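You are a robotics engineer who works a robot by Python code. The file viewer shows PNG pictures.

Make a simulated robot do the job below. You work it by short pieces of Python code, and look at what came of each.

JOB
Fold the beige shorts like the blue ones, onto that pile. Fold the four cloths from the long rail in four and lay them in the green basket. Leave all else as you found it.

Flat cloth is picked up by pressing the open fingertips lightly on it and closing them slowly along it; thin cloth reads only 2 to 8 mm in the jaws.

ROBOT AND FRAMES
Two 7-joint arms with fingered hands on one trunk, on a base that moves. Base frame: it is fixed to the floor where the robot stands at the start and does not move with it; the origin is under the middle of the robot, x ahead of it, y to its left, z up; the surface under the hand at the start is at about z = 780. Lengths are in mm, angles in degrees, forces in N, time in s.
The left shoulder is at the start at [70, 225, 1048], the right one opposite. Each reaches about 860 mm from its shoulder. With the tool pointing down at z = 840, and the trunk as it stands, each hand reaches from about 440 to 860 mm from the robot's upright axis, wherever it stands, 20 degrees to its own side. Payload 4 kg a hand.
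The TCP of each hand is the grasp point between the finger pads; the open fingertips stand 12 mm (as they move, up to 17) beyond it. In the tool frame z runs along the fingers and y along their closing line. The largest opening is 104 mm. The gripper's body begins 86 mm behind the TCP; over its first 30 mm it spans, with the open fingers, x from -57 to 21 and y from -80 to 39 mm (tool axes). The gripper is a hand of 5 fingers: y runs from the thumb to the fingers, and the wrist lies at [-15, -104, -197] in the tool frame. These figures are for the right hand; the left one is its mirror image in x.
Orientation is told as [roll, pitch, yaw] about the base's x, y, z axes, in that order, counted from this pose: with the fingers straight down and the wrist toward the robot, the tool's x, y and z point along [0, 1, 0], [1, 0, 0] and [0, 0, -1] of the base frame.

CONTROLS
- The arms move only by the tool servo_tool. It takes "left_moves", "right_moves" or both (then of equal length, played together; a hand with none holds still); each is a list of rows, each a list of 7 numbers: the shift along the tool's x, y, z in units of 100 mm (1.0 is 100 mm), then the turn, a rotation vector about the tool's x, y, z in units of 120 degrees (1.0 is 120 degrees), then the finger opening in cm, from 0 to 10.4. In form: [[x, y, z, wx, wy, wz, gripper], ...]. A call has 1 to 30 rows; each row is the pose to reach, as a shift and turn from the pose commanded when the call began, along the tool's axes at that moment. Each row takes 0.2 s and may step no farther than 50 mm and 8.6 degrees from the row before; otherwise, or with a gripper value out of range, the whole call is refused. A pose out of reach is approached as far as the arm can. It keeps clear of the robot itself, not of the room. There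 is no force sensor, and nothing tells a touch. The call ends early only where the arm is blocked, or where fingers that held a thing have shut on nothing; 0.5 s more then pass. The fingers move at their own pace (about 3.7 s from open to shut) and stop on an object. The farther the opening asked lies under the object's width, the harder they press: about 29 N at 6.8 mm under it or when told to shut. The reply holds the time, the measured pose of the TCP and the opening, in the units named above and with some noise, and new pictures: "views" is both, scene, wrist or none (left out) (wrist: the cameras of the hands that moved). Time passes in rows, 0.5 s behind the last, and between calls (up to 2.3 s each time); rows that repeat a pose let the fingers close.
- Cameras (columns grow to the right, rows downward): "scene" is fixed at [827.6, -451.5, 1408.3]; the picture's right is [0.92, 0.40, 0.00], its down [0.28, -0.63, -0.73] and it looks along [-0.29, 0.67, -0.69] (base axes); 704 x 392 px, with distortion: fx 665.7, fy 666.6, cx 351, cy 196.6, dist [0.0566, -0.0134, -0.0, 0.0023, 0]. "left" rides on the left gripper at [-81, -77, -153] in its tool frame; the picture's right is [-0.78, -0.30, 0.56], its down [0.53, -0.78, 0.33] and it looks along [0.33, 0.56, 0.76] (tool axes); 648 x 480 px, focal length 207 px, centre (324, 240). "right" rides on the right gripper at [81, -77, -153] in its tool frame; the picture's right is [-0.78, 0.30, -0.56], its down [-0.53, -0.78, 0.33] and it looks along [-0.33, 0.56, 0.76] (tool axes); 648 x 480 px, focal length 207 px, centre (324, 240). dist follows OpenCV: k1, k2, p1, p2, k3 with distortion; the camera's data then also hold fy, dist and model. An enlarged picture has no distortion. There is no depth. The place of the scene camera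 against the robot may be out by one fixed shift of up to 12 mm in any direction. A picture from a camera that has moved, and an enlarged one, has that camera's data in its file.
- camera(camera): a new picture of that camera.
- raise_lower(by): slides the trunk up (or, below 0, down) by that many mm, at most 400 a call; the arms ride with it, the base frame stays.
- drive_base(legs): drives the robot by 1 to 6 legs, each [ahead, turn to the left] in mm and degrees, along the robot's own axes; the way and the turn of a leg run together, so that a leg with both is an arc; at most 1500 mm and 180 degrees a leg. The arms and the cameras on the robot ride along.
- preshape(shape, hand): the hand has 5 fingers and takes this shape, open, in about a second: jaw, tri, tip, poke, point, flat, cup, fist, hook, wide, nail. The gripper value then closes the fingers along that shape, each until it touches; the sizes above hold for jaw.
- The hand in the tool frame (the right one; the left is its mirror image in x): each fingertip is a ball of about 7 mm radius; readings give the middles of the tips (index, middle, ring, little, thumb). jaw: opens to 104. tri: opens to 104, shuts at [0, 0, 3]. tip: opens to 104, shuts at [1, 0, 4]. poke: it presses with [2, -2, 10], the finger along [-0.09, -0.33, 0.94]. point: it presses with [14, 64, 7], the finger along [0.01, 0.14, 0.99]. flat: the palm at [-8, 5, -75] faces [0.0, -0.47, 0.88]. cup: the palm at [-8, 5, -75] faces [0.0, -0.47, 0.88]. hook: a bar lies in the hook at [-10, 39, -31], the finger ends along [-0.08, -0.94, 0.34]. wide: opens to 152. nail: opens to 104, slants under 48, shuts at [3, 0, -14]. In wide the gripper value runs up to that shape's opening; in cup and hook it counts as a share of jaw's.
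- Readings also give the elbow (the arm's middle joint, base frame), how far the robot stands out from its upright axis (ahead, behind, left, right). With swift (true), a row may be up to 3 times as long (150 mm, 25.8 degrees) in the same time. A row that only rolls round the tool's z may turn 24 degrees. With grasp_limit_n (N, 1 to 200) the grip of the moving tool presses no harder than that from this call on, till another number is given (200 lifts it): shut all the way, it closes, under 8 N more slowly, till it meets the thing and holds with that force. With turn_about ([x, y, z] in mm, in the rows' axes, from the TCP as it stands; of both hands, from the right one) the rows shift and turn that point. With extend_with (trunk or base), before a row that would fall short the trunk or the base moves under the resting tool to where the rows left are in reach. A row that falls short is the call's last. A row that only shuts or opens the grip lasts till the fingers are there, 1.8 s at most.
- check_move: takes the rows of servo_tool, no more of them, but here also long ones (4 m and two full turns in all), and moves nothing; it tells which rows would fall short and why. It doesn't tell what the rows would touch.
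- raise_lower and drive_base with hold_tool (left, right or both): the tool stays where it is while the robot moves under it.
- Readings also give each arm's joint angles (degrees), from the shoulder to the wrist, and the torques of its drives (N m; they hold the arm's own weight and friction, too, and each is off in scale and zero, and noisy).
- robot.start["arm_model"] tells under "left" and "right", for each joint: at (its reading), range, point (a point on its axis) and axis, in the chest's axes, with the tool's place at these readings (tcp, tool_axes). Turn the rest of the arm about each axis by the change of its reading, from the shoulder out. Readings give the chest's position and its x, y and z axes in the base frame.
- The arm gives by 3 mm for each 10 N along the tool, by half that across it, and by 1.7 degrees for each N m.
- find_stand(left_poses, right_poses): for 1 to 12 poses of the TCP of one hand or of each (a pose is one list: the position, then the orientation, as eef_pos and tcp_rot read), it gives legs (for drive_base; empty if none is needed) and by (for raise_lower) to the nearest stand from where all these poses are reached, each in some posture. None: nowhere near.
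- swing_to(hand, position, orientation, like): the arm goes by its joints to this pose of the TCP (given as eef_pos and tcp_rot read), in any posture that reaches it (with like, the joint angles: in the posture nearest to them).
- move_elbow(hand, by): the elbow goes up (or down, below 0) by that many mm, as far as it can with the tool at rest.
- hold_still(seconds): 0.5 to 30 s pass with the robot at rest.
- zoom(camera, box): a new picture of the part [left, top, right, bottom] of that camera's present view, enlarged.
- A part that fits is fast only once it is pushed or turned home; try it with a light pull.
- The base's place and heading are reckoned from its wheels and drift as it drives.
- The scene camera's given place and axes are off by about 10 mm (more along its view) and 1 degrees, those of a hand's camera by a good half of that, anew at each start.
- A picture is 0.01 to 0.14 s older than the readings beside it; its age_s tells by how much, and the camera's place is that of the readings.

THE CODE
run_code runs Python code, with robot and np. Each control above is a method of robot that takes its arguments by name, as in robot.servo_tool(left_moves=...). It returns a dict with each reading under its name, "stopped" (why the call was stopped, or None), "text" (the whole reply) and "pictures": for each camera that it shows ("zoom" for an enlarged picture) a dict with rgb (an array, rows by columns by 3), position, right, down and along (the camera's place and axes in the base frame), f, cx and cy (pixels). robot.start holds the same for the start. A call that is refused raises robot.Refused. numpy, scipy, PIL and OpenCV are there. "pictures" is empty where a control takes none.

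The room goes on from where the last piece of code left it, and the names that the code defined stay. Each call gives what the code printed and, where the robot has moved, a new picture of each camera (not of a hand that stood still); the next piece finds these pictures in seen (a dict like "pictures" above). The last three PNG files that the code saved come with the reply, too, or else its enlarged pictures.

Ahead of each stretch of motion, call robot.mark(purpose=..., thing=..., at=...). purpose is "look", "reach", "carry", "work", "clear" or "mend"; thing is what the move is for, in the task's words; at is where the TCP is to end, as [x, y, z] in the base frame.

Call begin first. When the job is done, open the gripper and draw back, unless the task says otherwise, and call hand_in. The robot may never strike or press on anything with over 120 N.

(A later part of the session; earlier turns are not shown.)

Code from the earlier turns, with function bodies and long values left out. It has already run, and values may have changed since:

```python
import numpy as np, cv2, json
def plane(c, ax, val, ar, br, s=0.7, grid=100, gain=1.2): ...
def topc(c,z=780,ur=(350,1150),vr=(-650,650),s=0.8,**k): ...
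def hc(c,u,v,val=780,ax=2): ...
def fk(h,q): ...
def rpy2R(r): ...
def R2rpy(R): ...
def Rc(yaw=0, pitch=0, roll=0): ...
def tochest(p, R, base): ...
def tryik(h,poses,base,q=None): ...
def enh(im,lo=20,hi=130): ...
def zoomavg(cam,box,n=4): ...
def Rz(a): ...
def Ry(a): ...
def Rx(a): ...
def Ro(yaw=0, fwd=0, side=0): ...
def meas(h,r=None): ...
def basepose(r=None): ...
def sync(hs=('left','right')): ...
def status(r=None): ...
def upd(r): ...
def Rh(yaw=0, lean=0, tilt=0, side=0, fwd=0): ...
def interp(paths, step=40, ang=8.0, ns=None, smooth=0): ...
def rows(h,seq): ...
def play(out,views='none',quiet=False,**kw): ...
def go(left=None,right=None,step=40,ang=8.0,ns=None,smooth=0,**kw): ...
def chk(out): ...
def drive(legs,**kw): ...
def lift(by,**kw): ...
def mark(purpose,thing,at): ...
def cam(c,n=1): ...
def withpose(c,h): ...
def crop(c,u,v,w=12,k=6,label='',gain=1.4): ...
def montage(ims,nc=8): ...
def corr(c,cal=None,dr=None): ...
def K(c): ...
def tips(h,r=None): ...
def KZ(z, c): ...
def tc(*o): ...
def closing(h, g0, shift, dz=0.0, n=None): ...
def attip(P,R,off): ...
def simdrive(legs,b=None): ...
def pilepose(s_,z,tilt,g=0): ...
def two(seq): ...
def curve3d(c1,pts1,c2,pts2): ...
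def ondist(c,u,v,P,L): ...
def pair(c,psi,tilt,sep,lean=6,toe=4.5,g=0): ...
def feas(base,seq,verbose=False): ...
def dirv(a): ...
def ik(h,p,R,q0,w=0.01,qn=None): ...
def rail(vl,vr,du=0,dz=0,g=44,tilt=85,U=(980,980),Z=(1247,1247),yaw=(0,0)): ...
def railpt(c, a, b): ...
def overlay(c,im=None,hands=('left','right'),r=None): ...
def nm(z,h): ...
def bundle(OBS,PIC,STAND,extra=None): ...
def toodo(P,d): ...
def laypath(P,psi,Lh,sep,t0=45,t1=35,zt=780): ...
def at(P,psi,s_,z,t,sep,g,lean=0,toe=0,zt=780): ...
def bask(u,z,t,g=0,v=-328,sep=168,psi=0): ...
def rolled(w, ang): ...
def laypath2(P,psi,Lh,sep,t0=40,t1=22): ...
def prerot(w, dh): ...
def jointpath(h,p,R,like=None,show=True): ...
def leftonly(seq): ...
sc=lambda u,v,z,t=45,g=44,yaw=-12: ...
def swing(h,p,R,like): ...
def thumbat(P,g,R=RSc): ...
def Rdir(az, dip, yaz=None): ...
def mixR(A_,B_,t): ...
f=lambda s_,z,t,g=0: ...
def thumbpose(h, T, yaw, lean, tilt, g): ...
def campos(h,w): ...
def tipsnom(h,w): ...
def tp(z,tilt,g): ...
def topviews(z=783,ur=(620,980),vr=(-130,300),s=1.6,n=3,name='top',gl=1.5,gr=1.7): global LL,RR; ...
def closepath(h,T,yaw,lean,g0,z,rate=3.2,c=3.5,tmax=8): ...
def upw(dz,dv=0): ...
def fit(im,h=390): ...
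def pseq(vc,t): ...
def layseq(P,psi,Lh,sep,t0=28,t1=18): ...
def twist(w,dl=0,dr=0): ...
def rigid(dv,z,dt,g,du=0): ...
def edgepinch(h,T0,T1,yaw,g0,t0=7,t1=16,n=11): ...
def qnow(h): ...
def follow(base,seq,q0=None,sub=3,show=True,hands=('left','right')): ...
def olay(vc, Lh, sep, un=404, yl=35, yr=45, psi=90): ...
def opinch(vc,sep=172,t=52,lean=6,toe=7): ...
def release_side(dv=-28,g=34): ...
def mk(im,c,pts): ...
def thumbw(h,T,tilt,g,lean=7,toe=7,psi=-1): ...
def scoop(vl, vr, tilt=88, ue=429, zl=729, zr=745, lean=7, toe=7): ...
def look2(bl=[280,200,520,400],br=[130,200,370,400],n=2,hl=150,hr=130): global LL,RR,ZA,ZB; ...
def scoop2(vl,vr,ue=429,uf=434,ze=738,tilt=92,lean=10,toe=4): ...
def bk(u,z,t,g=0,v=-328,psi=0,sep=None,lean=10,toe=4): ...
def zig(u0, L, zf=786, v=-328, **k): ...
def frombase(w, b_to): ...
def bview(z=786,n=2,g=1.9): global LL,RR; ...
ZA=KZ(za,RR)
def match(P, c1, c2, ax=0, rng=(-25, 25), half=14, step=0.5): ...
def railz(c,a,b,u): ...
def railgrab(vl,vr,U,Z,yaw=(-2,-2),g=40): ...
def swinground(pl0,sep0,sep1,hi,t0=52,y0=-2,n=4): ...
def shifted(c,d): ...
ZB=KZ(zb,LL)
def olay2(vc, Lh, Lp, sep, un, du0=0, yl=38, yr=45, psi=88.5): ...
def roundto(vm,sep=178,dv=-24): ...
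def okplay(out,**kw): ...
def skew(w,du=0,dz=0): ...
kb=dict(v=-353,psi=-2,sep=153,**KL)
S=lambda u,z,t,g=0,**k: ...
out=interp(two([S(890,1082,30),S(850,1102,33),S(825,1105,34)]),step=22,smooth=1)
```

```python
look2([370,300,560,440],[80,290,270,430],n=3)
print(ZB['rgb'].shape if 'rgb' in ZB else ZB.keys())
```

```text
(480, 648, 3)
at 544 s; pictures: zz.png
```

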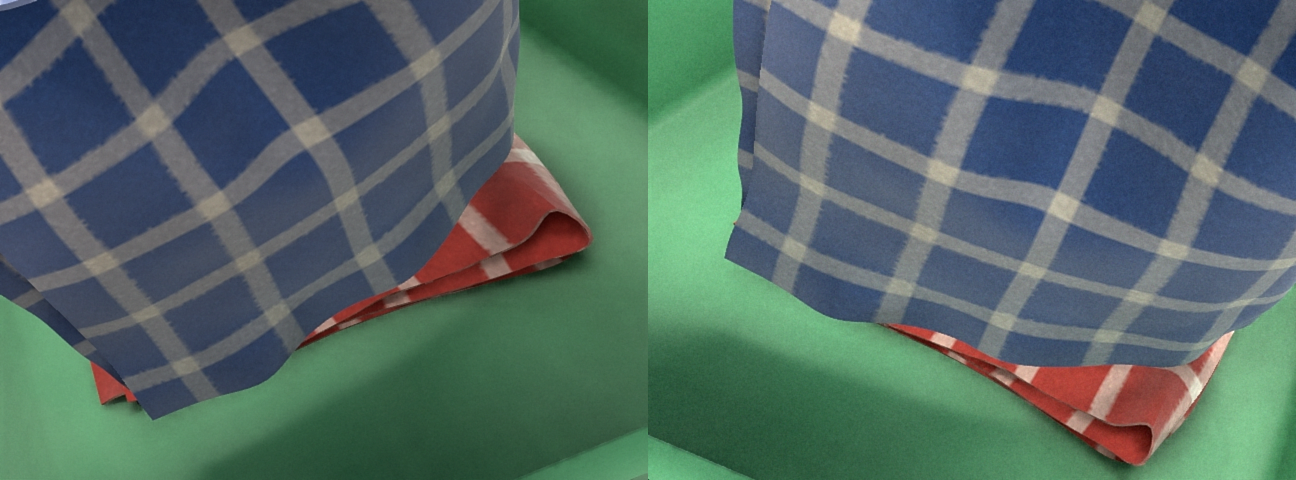

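```python
for n_,a,b in [('Lcorner',(153,419),(725,258)),('s1 end',(208,399),(783,288)),('s2 end',(296,347),(890,322)),('s3 end',(385,290),(995,355)),('s4 end',(455,222),(1093,367)),('s1x7',(181,366),(796,248)),('s2x7',(278,314),(901,288)),('s3x7',(367,257),(1002,321)),('s4x7',(446,185),(1106,337)),('s4x6',(438,130),(1138,297)),('s4x5',(426,62),(1173,250)),('s5x6',(510,68),(1238,305)),('red R',(591,240),(1138,465))]:
    print(n_,tc((ZB,a),(ZA,(b[0]-648,b[1]))))
```

```text
Traceback (most recent call last):
  File "code225", line 2, in <module>
    print(n_,tc((ZB,a),(ZA,(b[0]-648,b[1]))))
             ~~^^^^^^^^^^^^^^^^^^^^^^^^^^^^^
  File "code19", line 11, in tc
    P,e=tri(*o); return C(P).round(0).tolist(),e
        ~~~^^^^
  File "code2", line 23, in tri
    for c,u,v in obs:
        ^^^^^
ValueError: not enough values to unpack (expected 3, got 2)
at 544 s; pictures: none, as the robot has not moved
```

```python
def T2(a,b): return tc((ZB,a[0],a[1]),(ZA,b[0]-648,b[1]))
for n_,a,b in [('Lcorner',(153,419),(725,258)),('s1 end',(208,399),(783,288)),('s2 end',(296,347),(890,322)),('s3 end',(385,290),(995,355)),('s4 end',(455,222),(1093,367)),('s1x7',(181,366),(796,248)),('s2x7',(278,314),(901,288)),('s3x7',(367,257),(1002,321)),('s4x7',(446,185),(1106,337)),('s4x6',(438,130),(1138,297)),('s4x5',(426,62),(1173,250)),('s5x6',(510,68),(1238,305)),('red R',(591,240),(1138,465))]:
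    print(n_,T2(a,b))
```

```text
Lcorner ([832.0, -260.0, 834.0], [0.1, 0.1])
s1 end ([832.0, -282.0, 828.0], [0.1, 0.1])
s2 end ([835.0, -323.0, 826.0], [0.5, 0.5])
s3 end ([841.0, -365.0, 819.0], [0.5, 0.5])
s4 end ([849.0, -404.0, 822.0], [0.5, 0.5])
s1x7 ([835.0, -281.0, 850.0], [0.0, 0.0])
s2x7 ([831.0, -323.0, 859.0], [0.2, 0.2])
s3x7 ([833.0, -362.0, 861.0], [0.1, 0.1])
s4x7 ([839.0, -401.0, 866.0], [0.1, 0.1])
s4x6 ([834.0, -402.0, 905.0], [0.3, 0.3])
s4x5 ([828.0, -403.0, 948.0], [0.0, 0.0])
s5x6 ([850.0, -441.0, 895.0], [2.8, 2.8])
red R ([835.0, -444.0, 796.0], [0.2, 0.2])
at 544 s; pictures: none, as the robot has not moved
```

```python
mark('carry','blue checked cloth into the green basket',[955,-350,1010])
kk=dict(psi=-6,v=-351)
out=interp(two([S(800,1091,34,**kk),S(848,1086,40,**kk),S(892,1074,46,**kk),S(927,1048,46,**kk),S(953,1010,42,**kk)]),step=[9,49,49,49,30],ang=8.4,ns=[3,1,1,1,2])
print(len(out['left']))
r=okplay(out)
look2([310,200,600,420],[40,200,330,420])
```

```text
9
gap 70
left [ 959.5 -274.6 1003.6] dev [-1.5  0.3  0.6] ang 0.2 grip 0.0 q [77, 23, -75, 91, 6, -64, 79] elb [ 687.  106. 1027.]
right [ 945.  -426.4 1018.2] dev [-0.   0.6  1.2] ang 0.2 grip 0.0 q [80, 40, -76, 89, 26, -33, 63] elb [ 472. -623. 1052.]
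base [ 247.5 -137.3  -13.3 1091.7] t 546.8 stopped None
at 547 s; pictures: scene, right, left, zz.png
```

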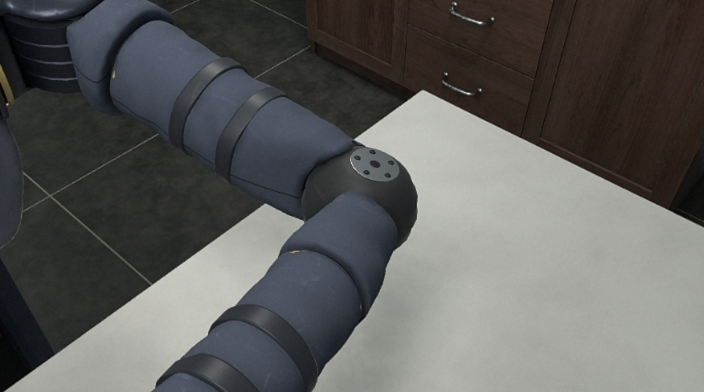

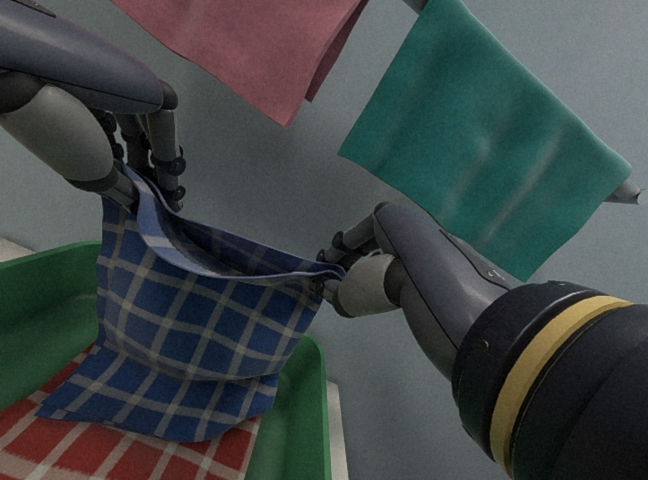

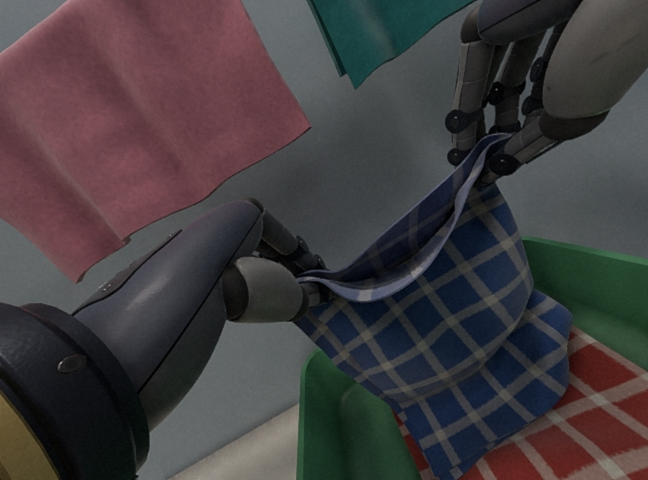

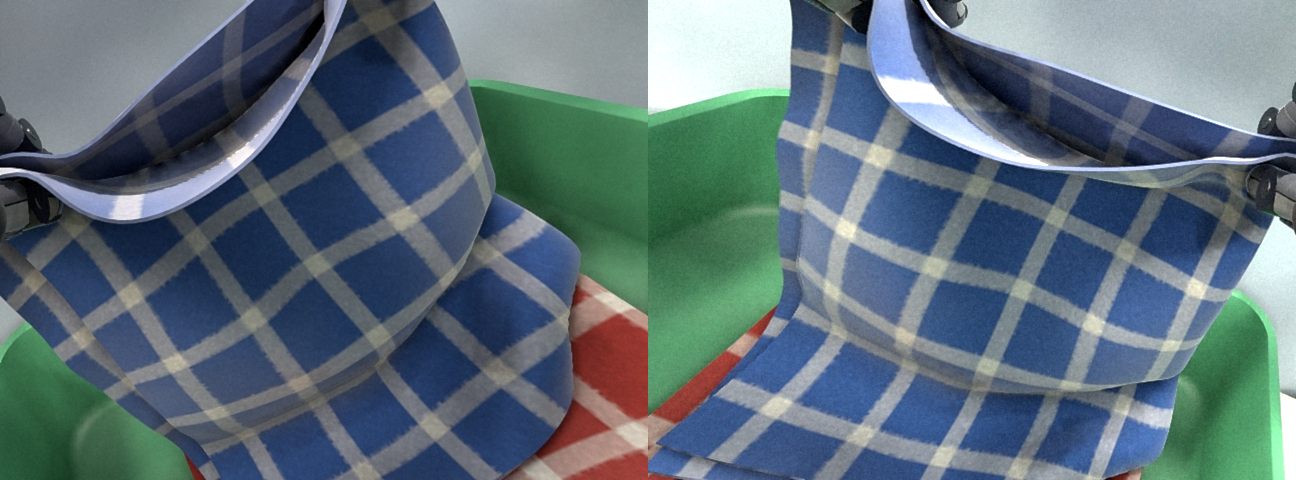

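```python
bview(z=800)
look2([410,260,648,480],[20,300,320,480],n=3)
```

```text
at 550 s; pictures: top.png, zz.png
```

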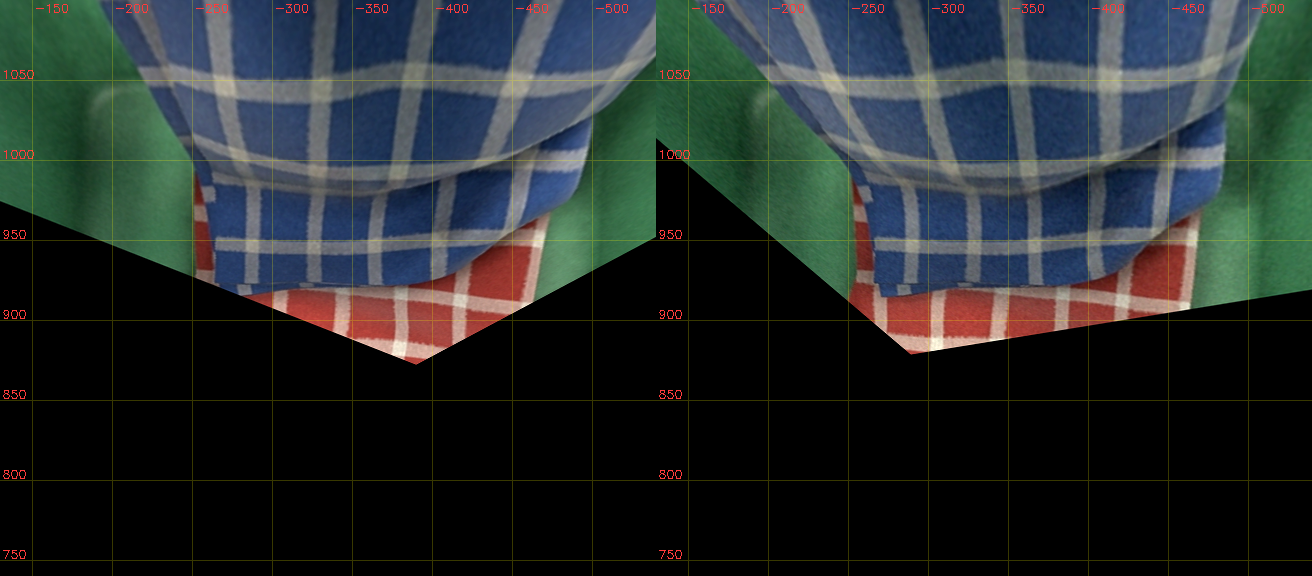

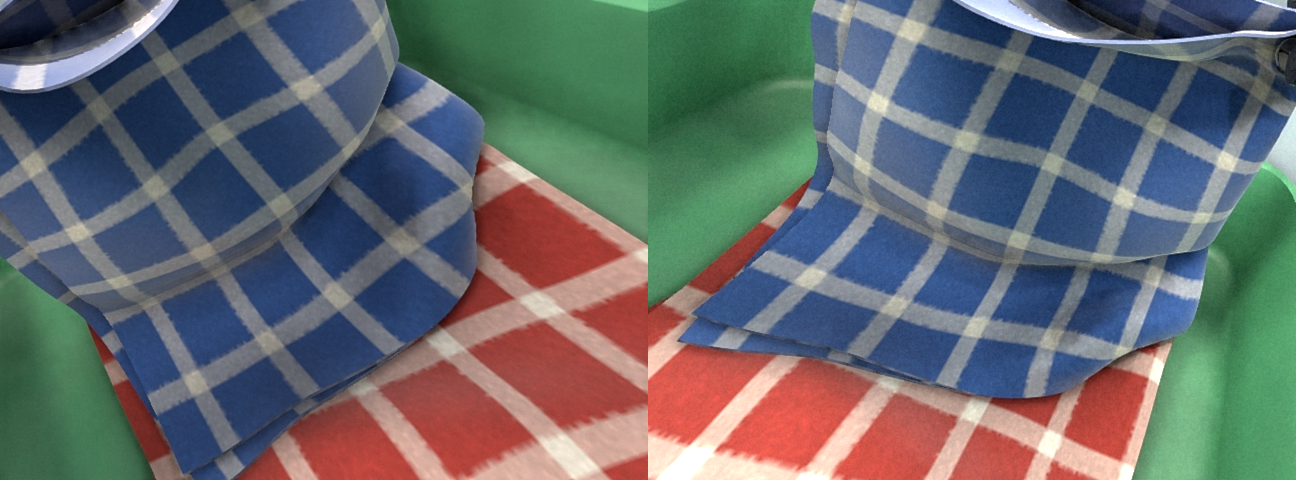

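```python
mark('mend','blue checked cloth',[712,-350,1128])
kk=dict(psi=-8,v=-348)
out=interp(two([S(922,1050,40,**kk),S(868,1118,35,**kk),S(800,1162,30,**kk),S(728,1164,27,**kk),S(712,1150,26,**kk),S(712,1128,26,**kk)]),step=[30,40,36,26,14,12],smooth=1)
print(len(out['left']))
r=okplay(out)
look2([340,230,600,430],[50,230,310,430])
```

```text
15
gap 71
left [ 721.7 -271.7 1120.8] dev [-1.   0.5 -0.2] ang 0.2 grip 0.0 q [104, 20, -72, 120, 48, -102, 92] elb [ 685.   89. 1173.]
right [ 701.8 -422.7 1135.1] dev [0.5 1.1 0.1] ang 0.3 grip 0.0 q [103, 63, -68, 127, 68, -70, 61] elb [ 351. -688. 1136.]
base [ 247.5 -137.3  -13.3 1090.6] t 553.0 stopped None
at 553 s; pictures: scene, right, left, zz.png
```

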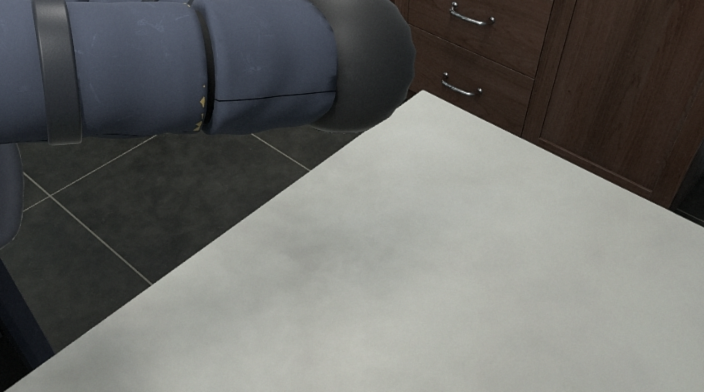

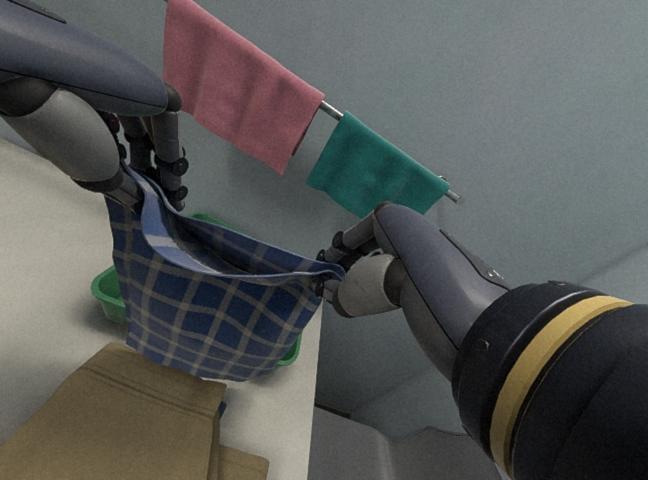

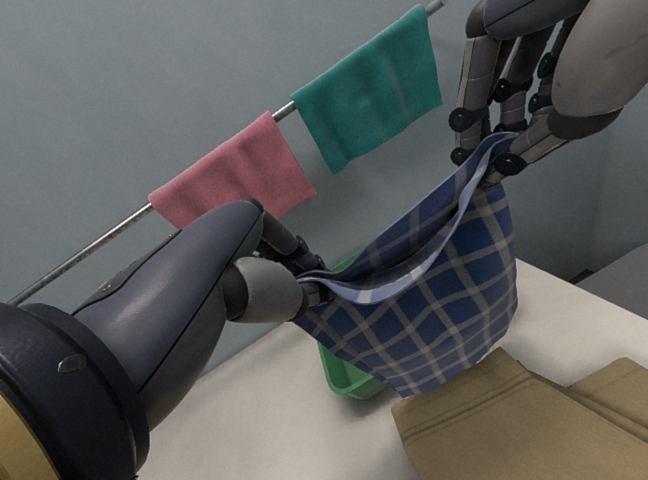

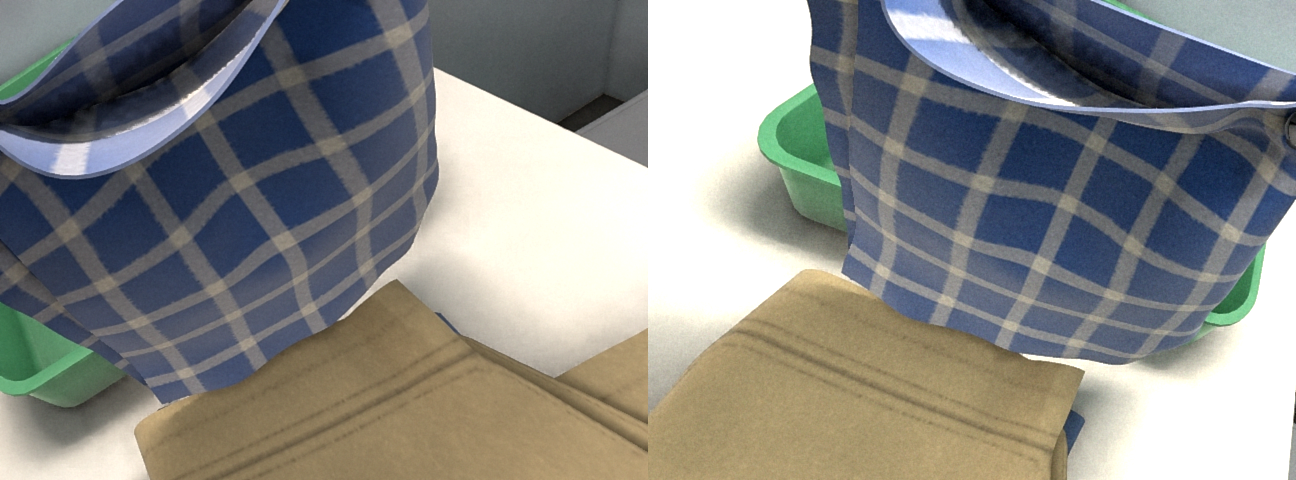

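```python
for n_,a,b in [('Lcorner',(163,403),(842,273)),('s2x7',(243,338),(949,299)),('s3x7',(308,305),(1020,329)),('s4x7',(366,265),(1085,340)),('s4 end',(372,285),(1077,357)),('s5x7',(421,215),(1152,335)),('s5x6',(421,168),(1182,310)),('shorts R corner',(396,280),(1084,372)),('shorts L corner',(136,433),(803,270)),('seam R',(480,345),(1058,445))]:
    print(n_,T2(a,b))
```

```text
Lcorner ([722.0, -255.0, 858.0], [0.3, 0.3])
s2x7 ([718.0, -317.0, 878.0], [1.0, 1.0])
s3x7 ([721.0, -362.0, 857.0], [0.6, 0.6])
s4x7 ([717.0, -402.0, 871.0], [1.3, 1.3])
s4 end ([721.0, -405.0, 836.0], [1.5, 1.5])
s5x7 ([712.0, -434.0, 906.0], [5.0, 5.0])
s5x6 ([713.0, -440.0, 942.0], [4.6, 4.6])
shorts R corner ([708.0, -411.0, 855.0], [0.0, 0.0])
shorts L corner ([733.0, -225.0, 820.0], [0.5, 0.5])
seam R ([666.0, -410.0, 864.0], [1.2, 1.2])
at 553 s; pictures: none, as the robot has not moved
```

```python
mark('carry','blue checked cloth into the green basket',[965,-346,945])
seq=[S(748,1116,26,psi=-7,v=-348),S(800,1106,26,psi=-5,v=-348),S(830,1082,27,psi=-3,v=-347),S(840,1035,28,psi=-2,v=-346),S(846,985,28,psi=-1,v=-346),S(868,955,28,psi=0,v=-346),S(915,945,27,psi=0,v=-346),S(962,945,26,psi=0,v=-346)]
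out=interp(two(seq),step=[19,27,20,25,26,20,25,24],smooth=1)
print(len(out['left']))
r=okplay(out)
bview(z=798)
look2([390,240,648,480],[0,240,320,480],n=2)
```

```text
19
gap 71
left [ 961.3 -269.2  937.9] dev [-0.7  0.3 -0.1] ang 0.3 grip 0.0 q [85, 21, -88, 84, 25, -66, 87] elb [ 694.   90. 1066.]
right [ 962.7 -420.6  952.9] dev [0.7 1.9 0.9] ang 0.2 grip 0.0 q [85, 34, -83, 73, 63, -31, 35] elb [ 501. -599. 1068.]
base [ 247.5 -137.3  -13.3 1091.1] t 557.5 stopped None
at 559 s; pictures: scene, right, left, top.png, zz.png
```

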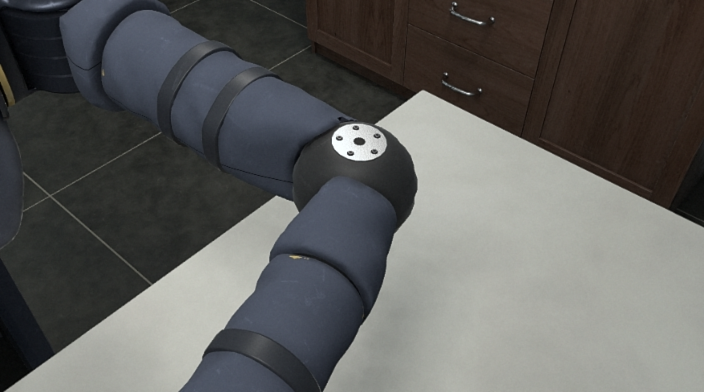

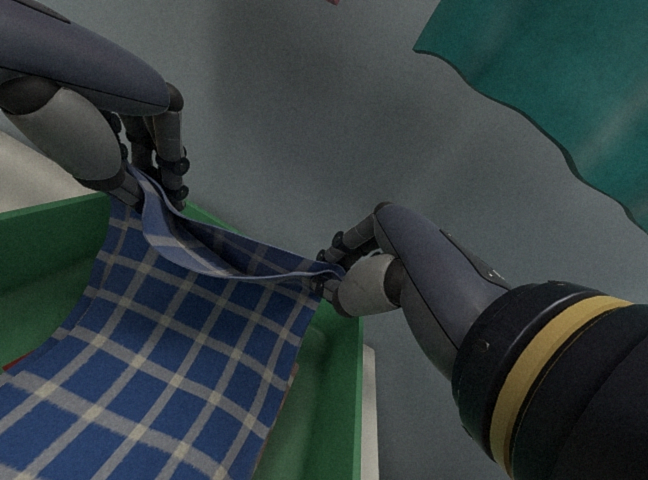

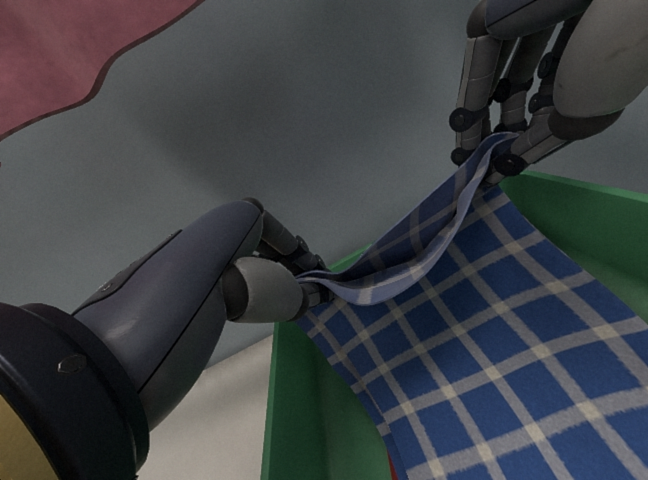

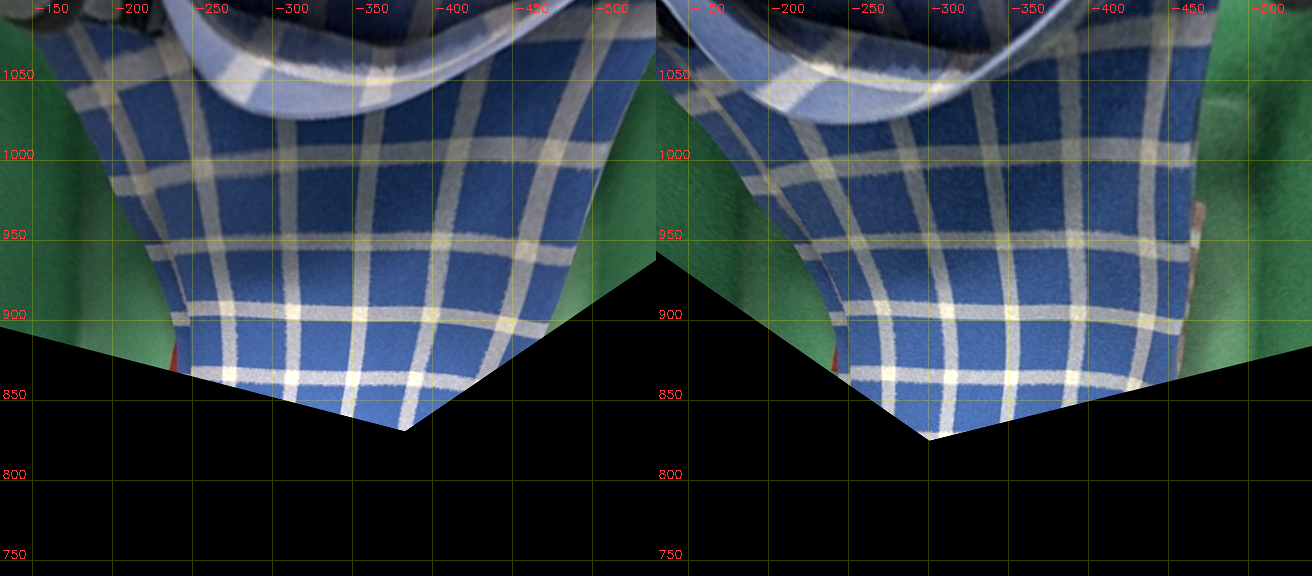

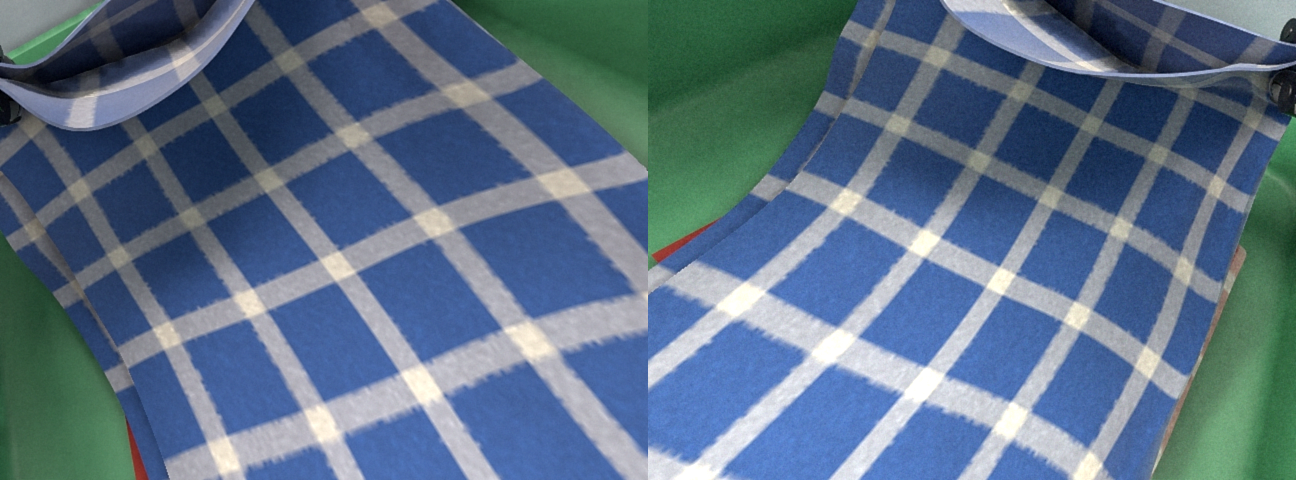

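```python
pts=[('A s1',(230,458),(738,298)),('A s2',(323,422),(831,347)),('A s3',(421,386),(922,386)),('A s4',(531,341),(1012,419)),
('B s1',(164,334),(846,202)),('B s2',(248,303),(925,243)),('B s3',(338,268),(1003,280)),('B s4',(434,221),(1077,317)),('B s5',(566,183),(1146,360)),
('C s1',(122,256),(898,124)),('C s3',(269,182),(1052,198)),('C s5',(461,93),(1182,270)),
('D s1',(82,193),(937,55)),('D s3',(212,104),(1090,122)),('D s4',(292,58),(1158,152)),('D s5',(378,14),(1218,188))]
for n_,a,b in pts: print(n_,T2(a,b))
print(tips('left') if False else '')
```

```text
A s1 ([865.0, -275.0, 801.0], [0.5, 0.5])
A s2 ([865.0, -313.0, 793.0], [0.3, 0.3])
A s3 ([865.0, -351.0, 789.0], [0.1, 0.1])
A s4 ([864.0, -390.0, 795.0], [0.6, 0.6])
B s1 ([909.0, -270.0, 793.0], [0.3, 0.3])
B s2 ([906.0, -312.0, 798.0], [0.1, 0.1])
B s3 ([903.0, -354.0, 803.0], [0.9, 0.9])
B s4 ([899.0, -393.0, 814.0], [0.2, 0.2])
B s5 ([888.0, -428.0, 832.0], [0.6, 0.6])
C s1 ([929.0, -273.0, 836.0], [0.2, 0.2])
C s3 ([935.0, -351.0, 824.0], [0.5, 0.5])
C s5 ([918.0, -425.0, 854.0], [0.2, 0.2])
D s1 ([944.0, -273.0, 872.0], [1.1, 1.1])
D s3 ([958.0, -347.0, 863.0], [0.1, 0.1])
D s4 ([953.0, -386.0, 873.0], [0.5, 0.5])
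D s5 ([947.0, -422.0, 879.0], [0.1, 0.1])
at 559 s; pictures: none, as the robot has not moved
```

```python
mark('work','blue checked cloth',[885,-346,852])
k0=dict(psi=0,v=-346)
def S2(u,z,t,dz,du=0,g=0,**k): return skew(bk(u,z,t,g,**{**kb,**k0,**k}),du,dz)
seq=[S2(1005,940,26,-14),S2(996,924,26,-12),S2(955,908,25,-10,2),S2(916,882,21,-6,6),S2(888,855,17,-3,10)]
out=interp(two(seq),step=[22,18,22,24,20],smooth=1)
print(len(out['left']))
r=okplay(out)
bview(z=795)
look2([330,200,648,480],[0,200,320,480],n=2)
```

```text
13
gap 70
left [ 892.2 -269.2  854. ] dev [-0.8  0.3  0.5] ang 0.1 grip 0.0 q [78, 22, -90, 93, 25, -71, 93] elb [ 688.   99. 1029.]
right [ 884.1 -421.7  857. ] dev [1.1 0.8 0.5] ang 0.1 grip 0.0 q [77, 42, -85, 87, 56, -35, 44] elb [ 460. -630. 1036.]
base [ 247.5 -137.3  -13.3 1091.5] t 562.2 stopped None
at 562 s; pictures: scene, right, left, top.png, zz.png
```

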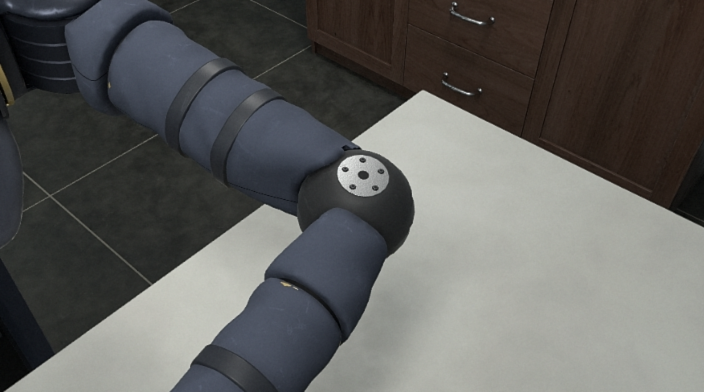

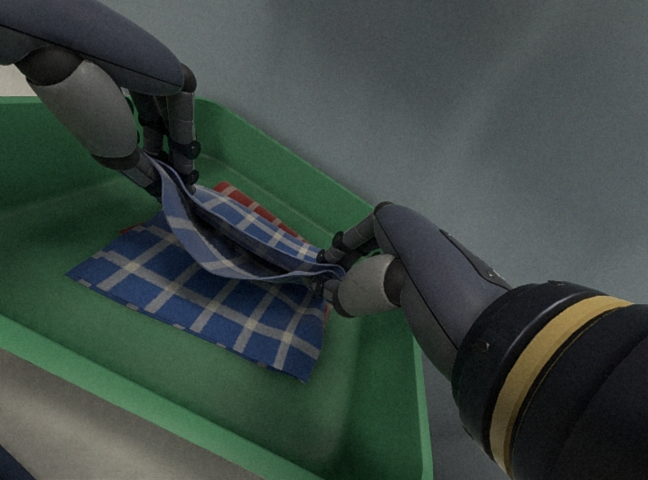

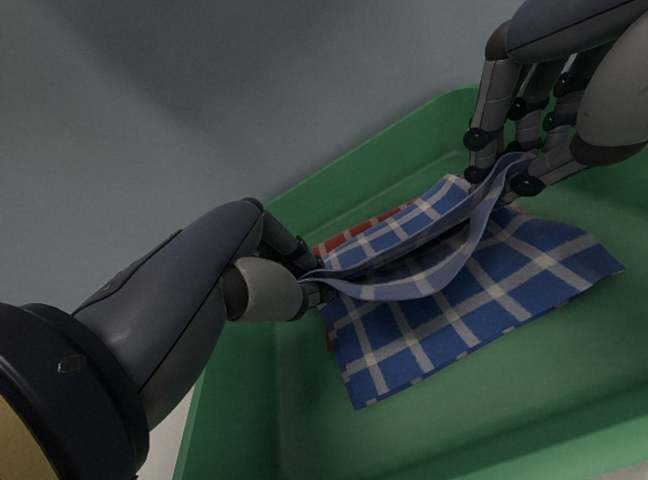

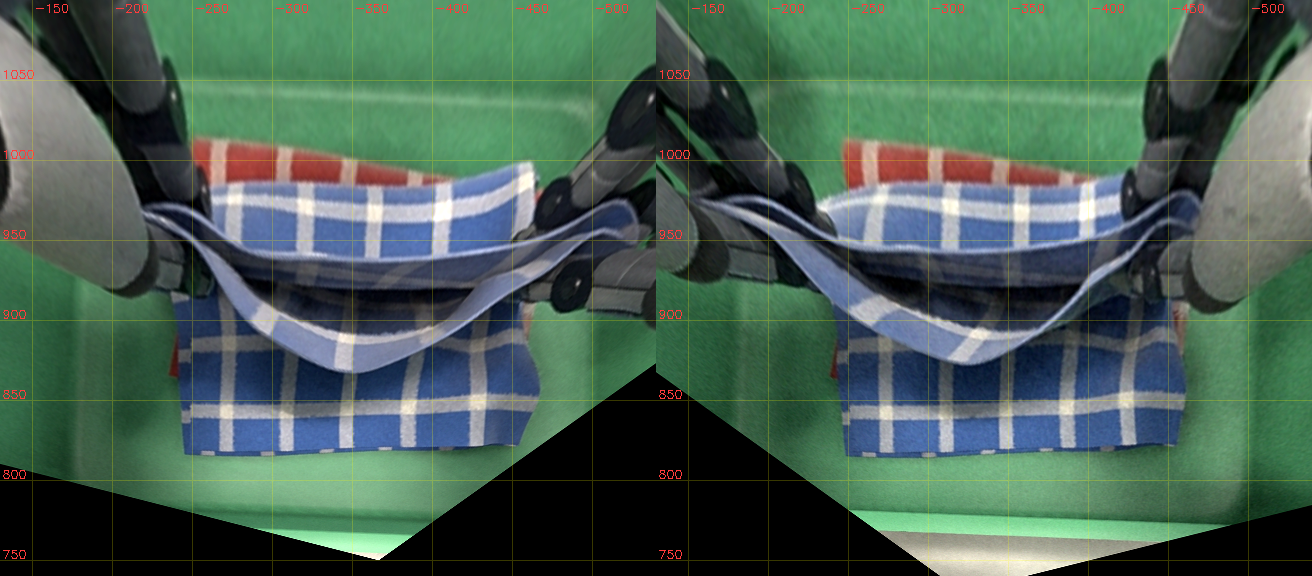

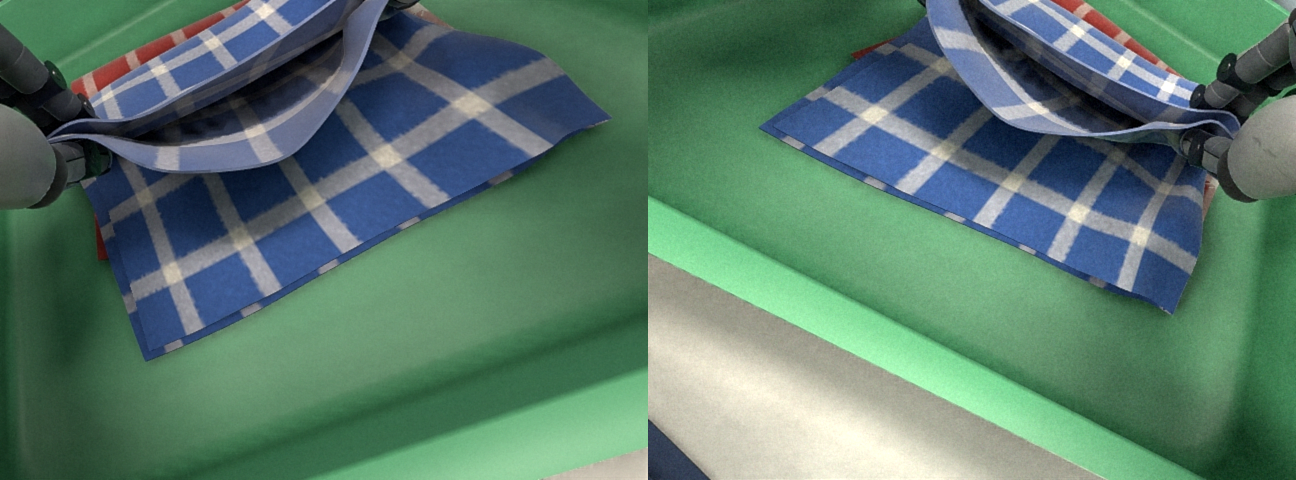

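```python
for n_,a,b in [('L corner',(146,360),(759,127)),('R corner',(610,119),(1171,315)),('s3 end',(348,248),(984,222)),('s1x7',(173,272),(875,114)),('s3x7',(309,195),(1013,183)),('s5x7',(470,103),(1141,235)),('R7',(556,66),(1195,265)),('s5x6',(396,50),(1167,187))]:
    print(n_,T2(a,b))
print(robot.start['arm_model']['left']['joints'][-1]['range'] if 'joints' in robot.start['arm_model']['left'] else robot.start['arm_model']['left'])
def test(seq,**k):
    out=interp(two(seq),**k); n=len(out['left']); idx=np.unique(np.linspace(0,n-1,min(n,30)).round().astype(int))
    print(n,'gap',round(min(np.linalg.norm(campos('left',a)-campos('right',b)) for a,b in zip(out['left'],out['right']))))
    print(robot.check_move(**{h+'_moves':rows(h,[out[h][i] for i in idx]) for h in out})['text'][:700]); return out
o=test([S2(866,834,8,-4,10),S2(850,822,2,-5,10),S2(840,824,-4,-5,10,26),S2(832,830,-7,-5,10,38),S2(835,865,-6,-3,8,42),S2(870,940,10,0,0,42)],step=20)
```

```text
L corner ([818.0, -243.0, 785.0], [0.0, 0.0])
R corner ([823.0, -456.0, 790.0], [0.1, 0.1])
s3 end ([825.0, -348.0, 782.0], [0.7, 0.7])
s1x7 ([845.0, -271.0, 789.0], [0.1, 0.1])
s3x7 ([848.0, -348.0, 788.0], [0.8, 0.8])
s5x7 ([845.0, -422.0, 806.0], [0.2, 0.2])
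R7 ([844.0, -457.0, 805.0], [1.0, 1.0])
s5x6 ([885.0, -428.0, 801.0], [1.9, 1.9])
{'at': [88.57, 38.15, -60.21, 100.83, 61.59, -98.51, 52.8], 'range': [[-66.0, 170.0], [-23.0, 147.0], [-147.0, 147.0], [2.0, 144.0], [-164.0, 164.0], [-115.0, 115.0], [-172.0, 172.0]], 'point': [[69.8, 155.0, 0.1], [69.8, 225.0, 0.1], [147.6, 286.2, -1.9], [340.2, 415.2, 3.3], [396.5, 346.8, 52.2], [478.9, 181.0, 153.1], [512.0, 181.1, 109.2]], 'axis': [[0.0, -1.0, 0.0], [0.0247, 0.0, 0.9997], [-0.7861, -0.6178, 0.0195], [0.2854, -0.3907, -0.8752], [-0.3908, 0.7863, -0.4785], [-0.634, -0.6068, -0.4794], [-0.6022, -0.0017, 0.7984]], 'slides': [False, False, False, False, False, False, False], 'tcp': [583.4, 166.3, -44.1], 'tool_axes': [[-0.0032, 1.0, -0.0003], [1.0, 0.0032, 0.0004], [0.0004, -0.0003, -1.0]]}
13 gap 69
every row is in reach
left fingertips at the last pose, as now bent (base frame): [[755.0, -523.0, 938.0], [758.0, -510.0, 932.0], [760.0, -492.0, 935.0], [765.0, -476.0, 944.0], [743.0, -513.0, 935.0]]
right fingertips at the last pose, as now bent (base frame): [[713.0, -656.0, 938.0], [707.0, -672.0, 937.0], [699.0, -689.0, 935.0], [696.0, -705.0, 945.0], [699.0, -660.0, 938.0]]
at 562 s; pictures: scene
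```

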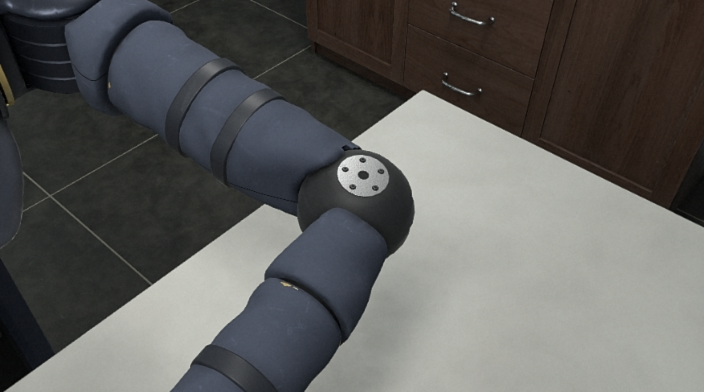

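```python
k0=dict(psi=0,v=-349)
out=interp(two([S2(864,834,8,-6,8),S2(846,818,0,-8,6)]),step=12,ang=4,smooth=1)
r=okplay(out)
bview(z=800)
look2([300,170,648,450],[0,150,360,450],n=2)
```

```text
gap 70
left [ 848.8 -272.2  814.4] dev [-0.2  0.3  0.4] ang 0.3 grip 0.0 q [76, 22, -87, 90, 41, -72, 89] elb [ 687.   95. 1019.]
right [ 843.6 -424.1  822.7] dev [0.6 1.4 0.7] ang 0.3 grip 0.0 q [80, 41, -89, 84, 74, -46, 35] elb [ 467. -627. 1048.]
base [ 247.5 -137.3  -13.3 1091.7] t 564.0 stopped None
at 564 s; pictures: scene, right, left, top.png, zz.png
```

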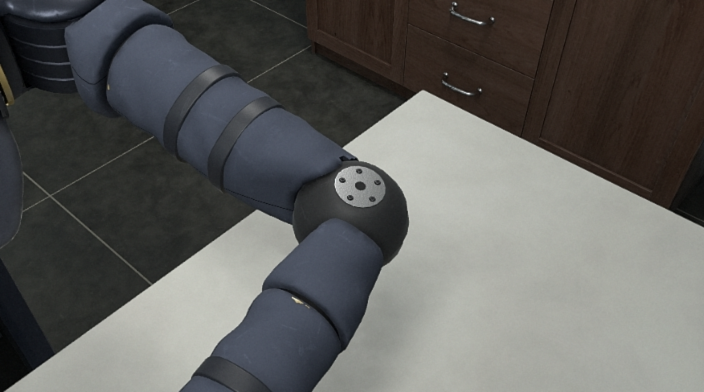

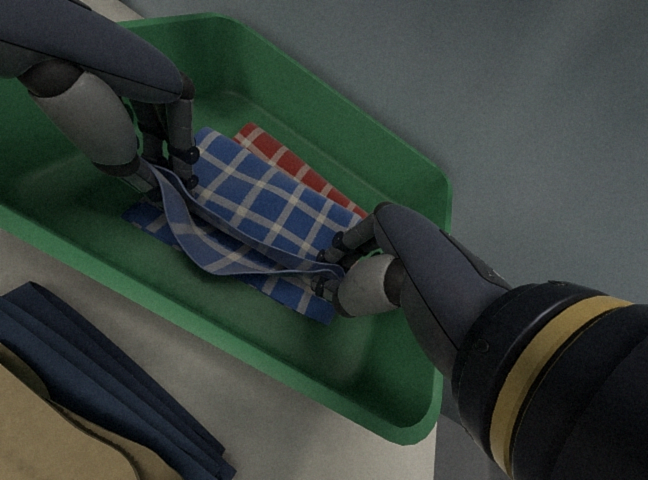

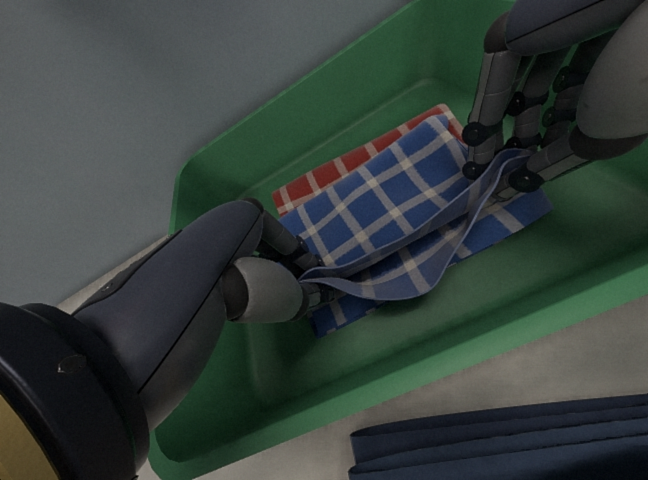

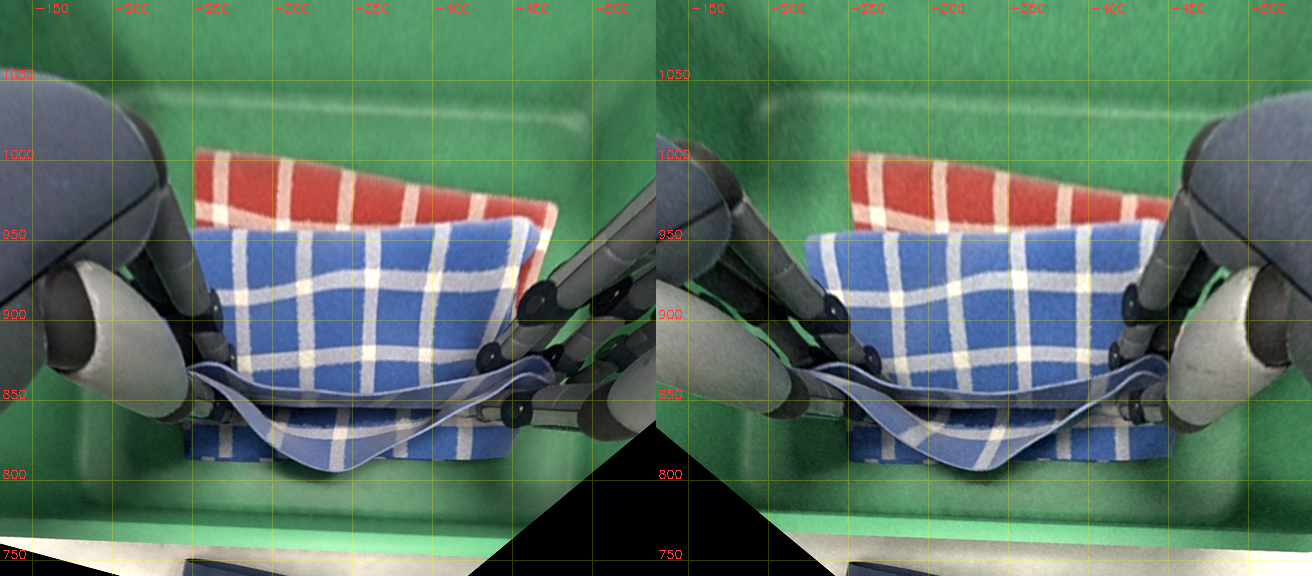

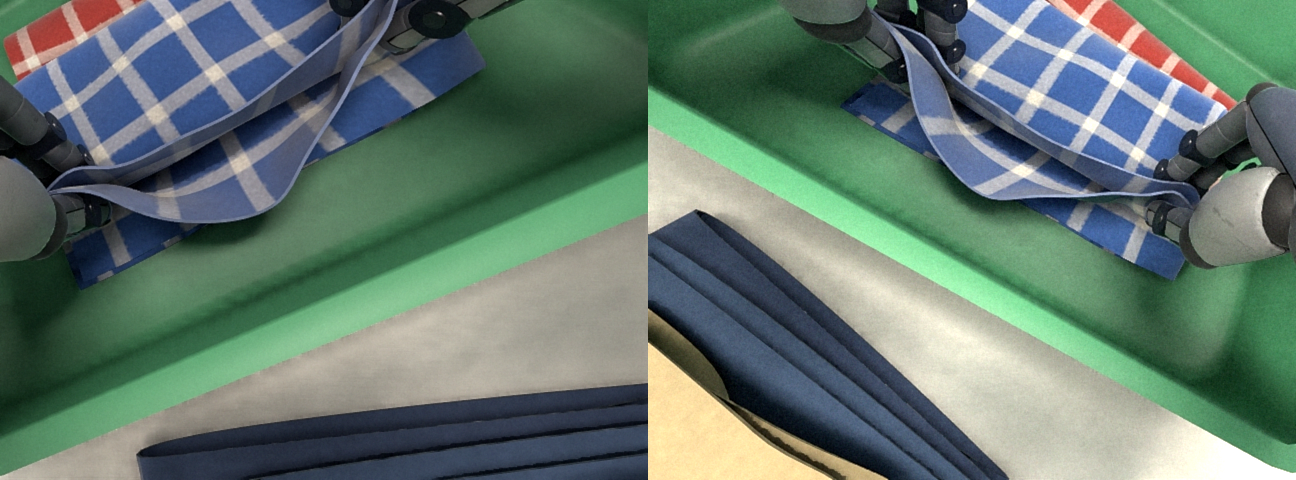

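```python
mark('clear','blue checked cloth',[850,-349,950])
out=interp(two([S2(838,820,-4,-8,6,26),S2(831,824,-8,-8,6,44),S2(833,862,-7,-5,4,46),S2(850,950,12,0,0,46)]),step=[8,7,18,30],ns=[6,4,1,1])
r=okplay(out)
bview(z=802)
look2([330,200,600,450],[50,200,320,450],n=2)
```

```text
gap 69
left [ 849.3 -271.9  950.6] dev [-0.7  0.6  0.6] ang 0.3 grip 45.0 q [88, 23, -84, 100, 41, -82, 91] elb [ 694.  100. 1086.]
right [ 850.5 -423.7  950.8] dev [0.5 1.8 0.8] ang 0.1 grip 45.8 q [88, 46, -84, 94, 70, -48, 40] elb [ 448. -646. 1089.]
base [ 247.5 -137.3  -13.3 1093.1] t 567.9 stopped None
at 568 s; pictures: scene, right, left, top.png, zz.png
```

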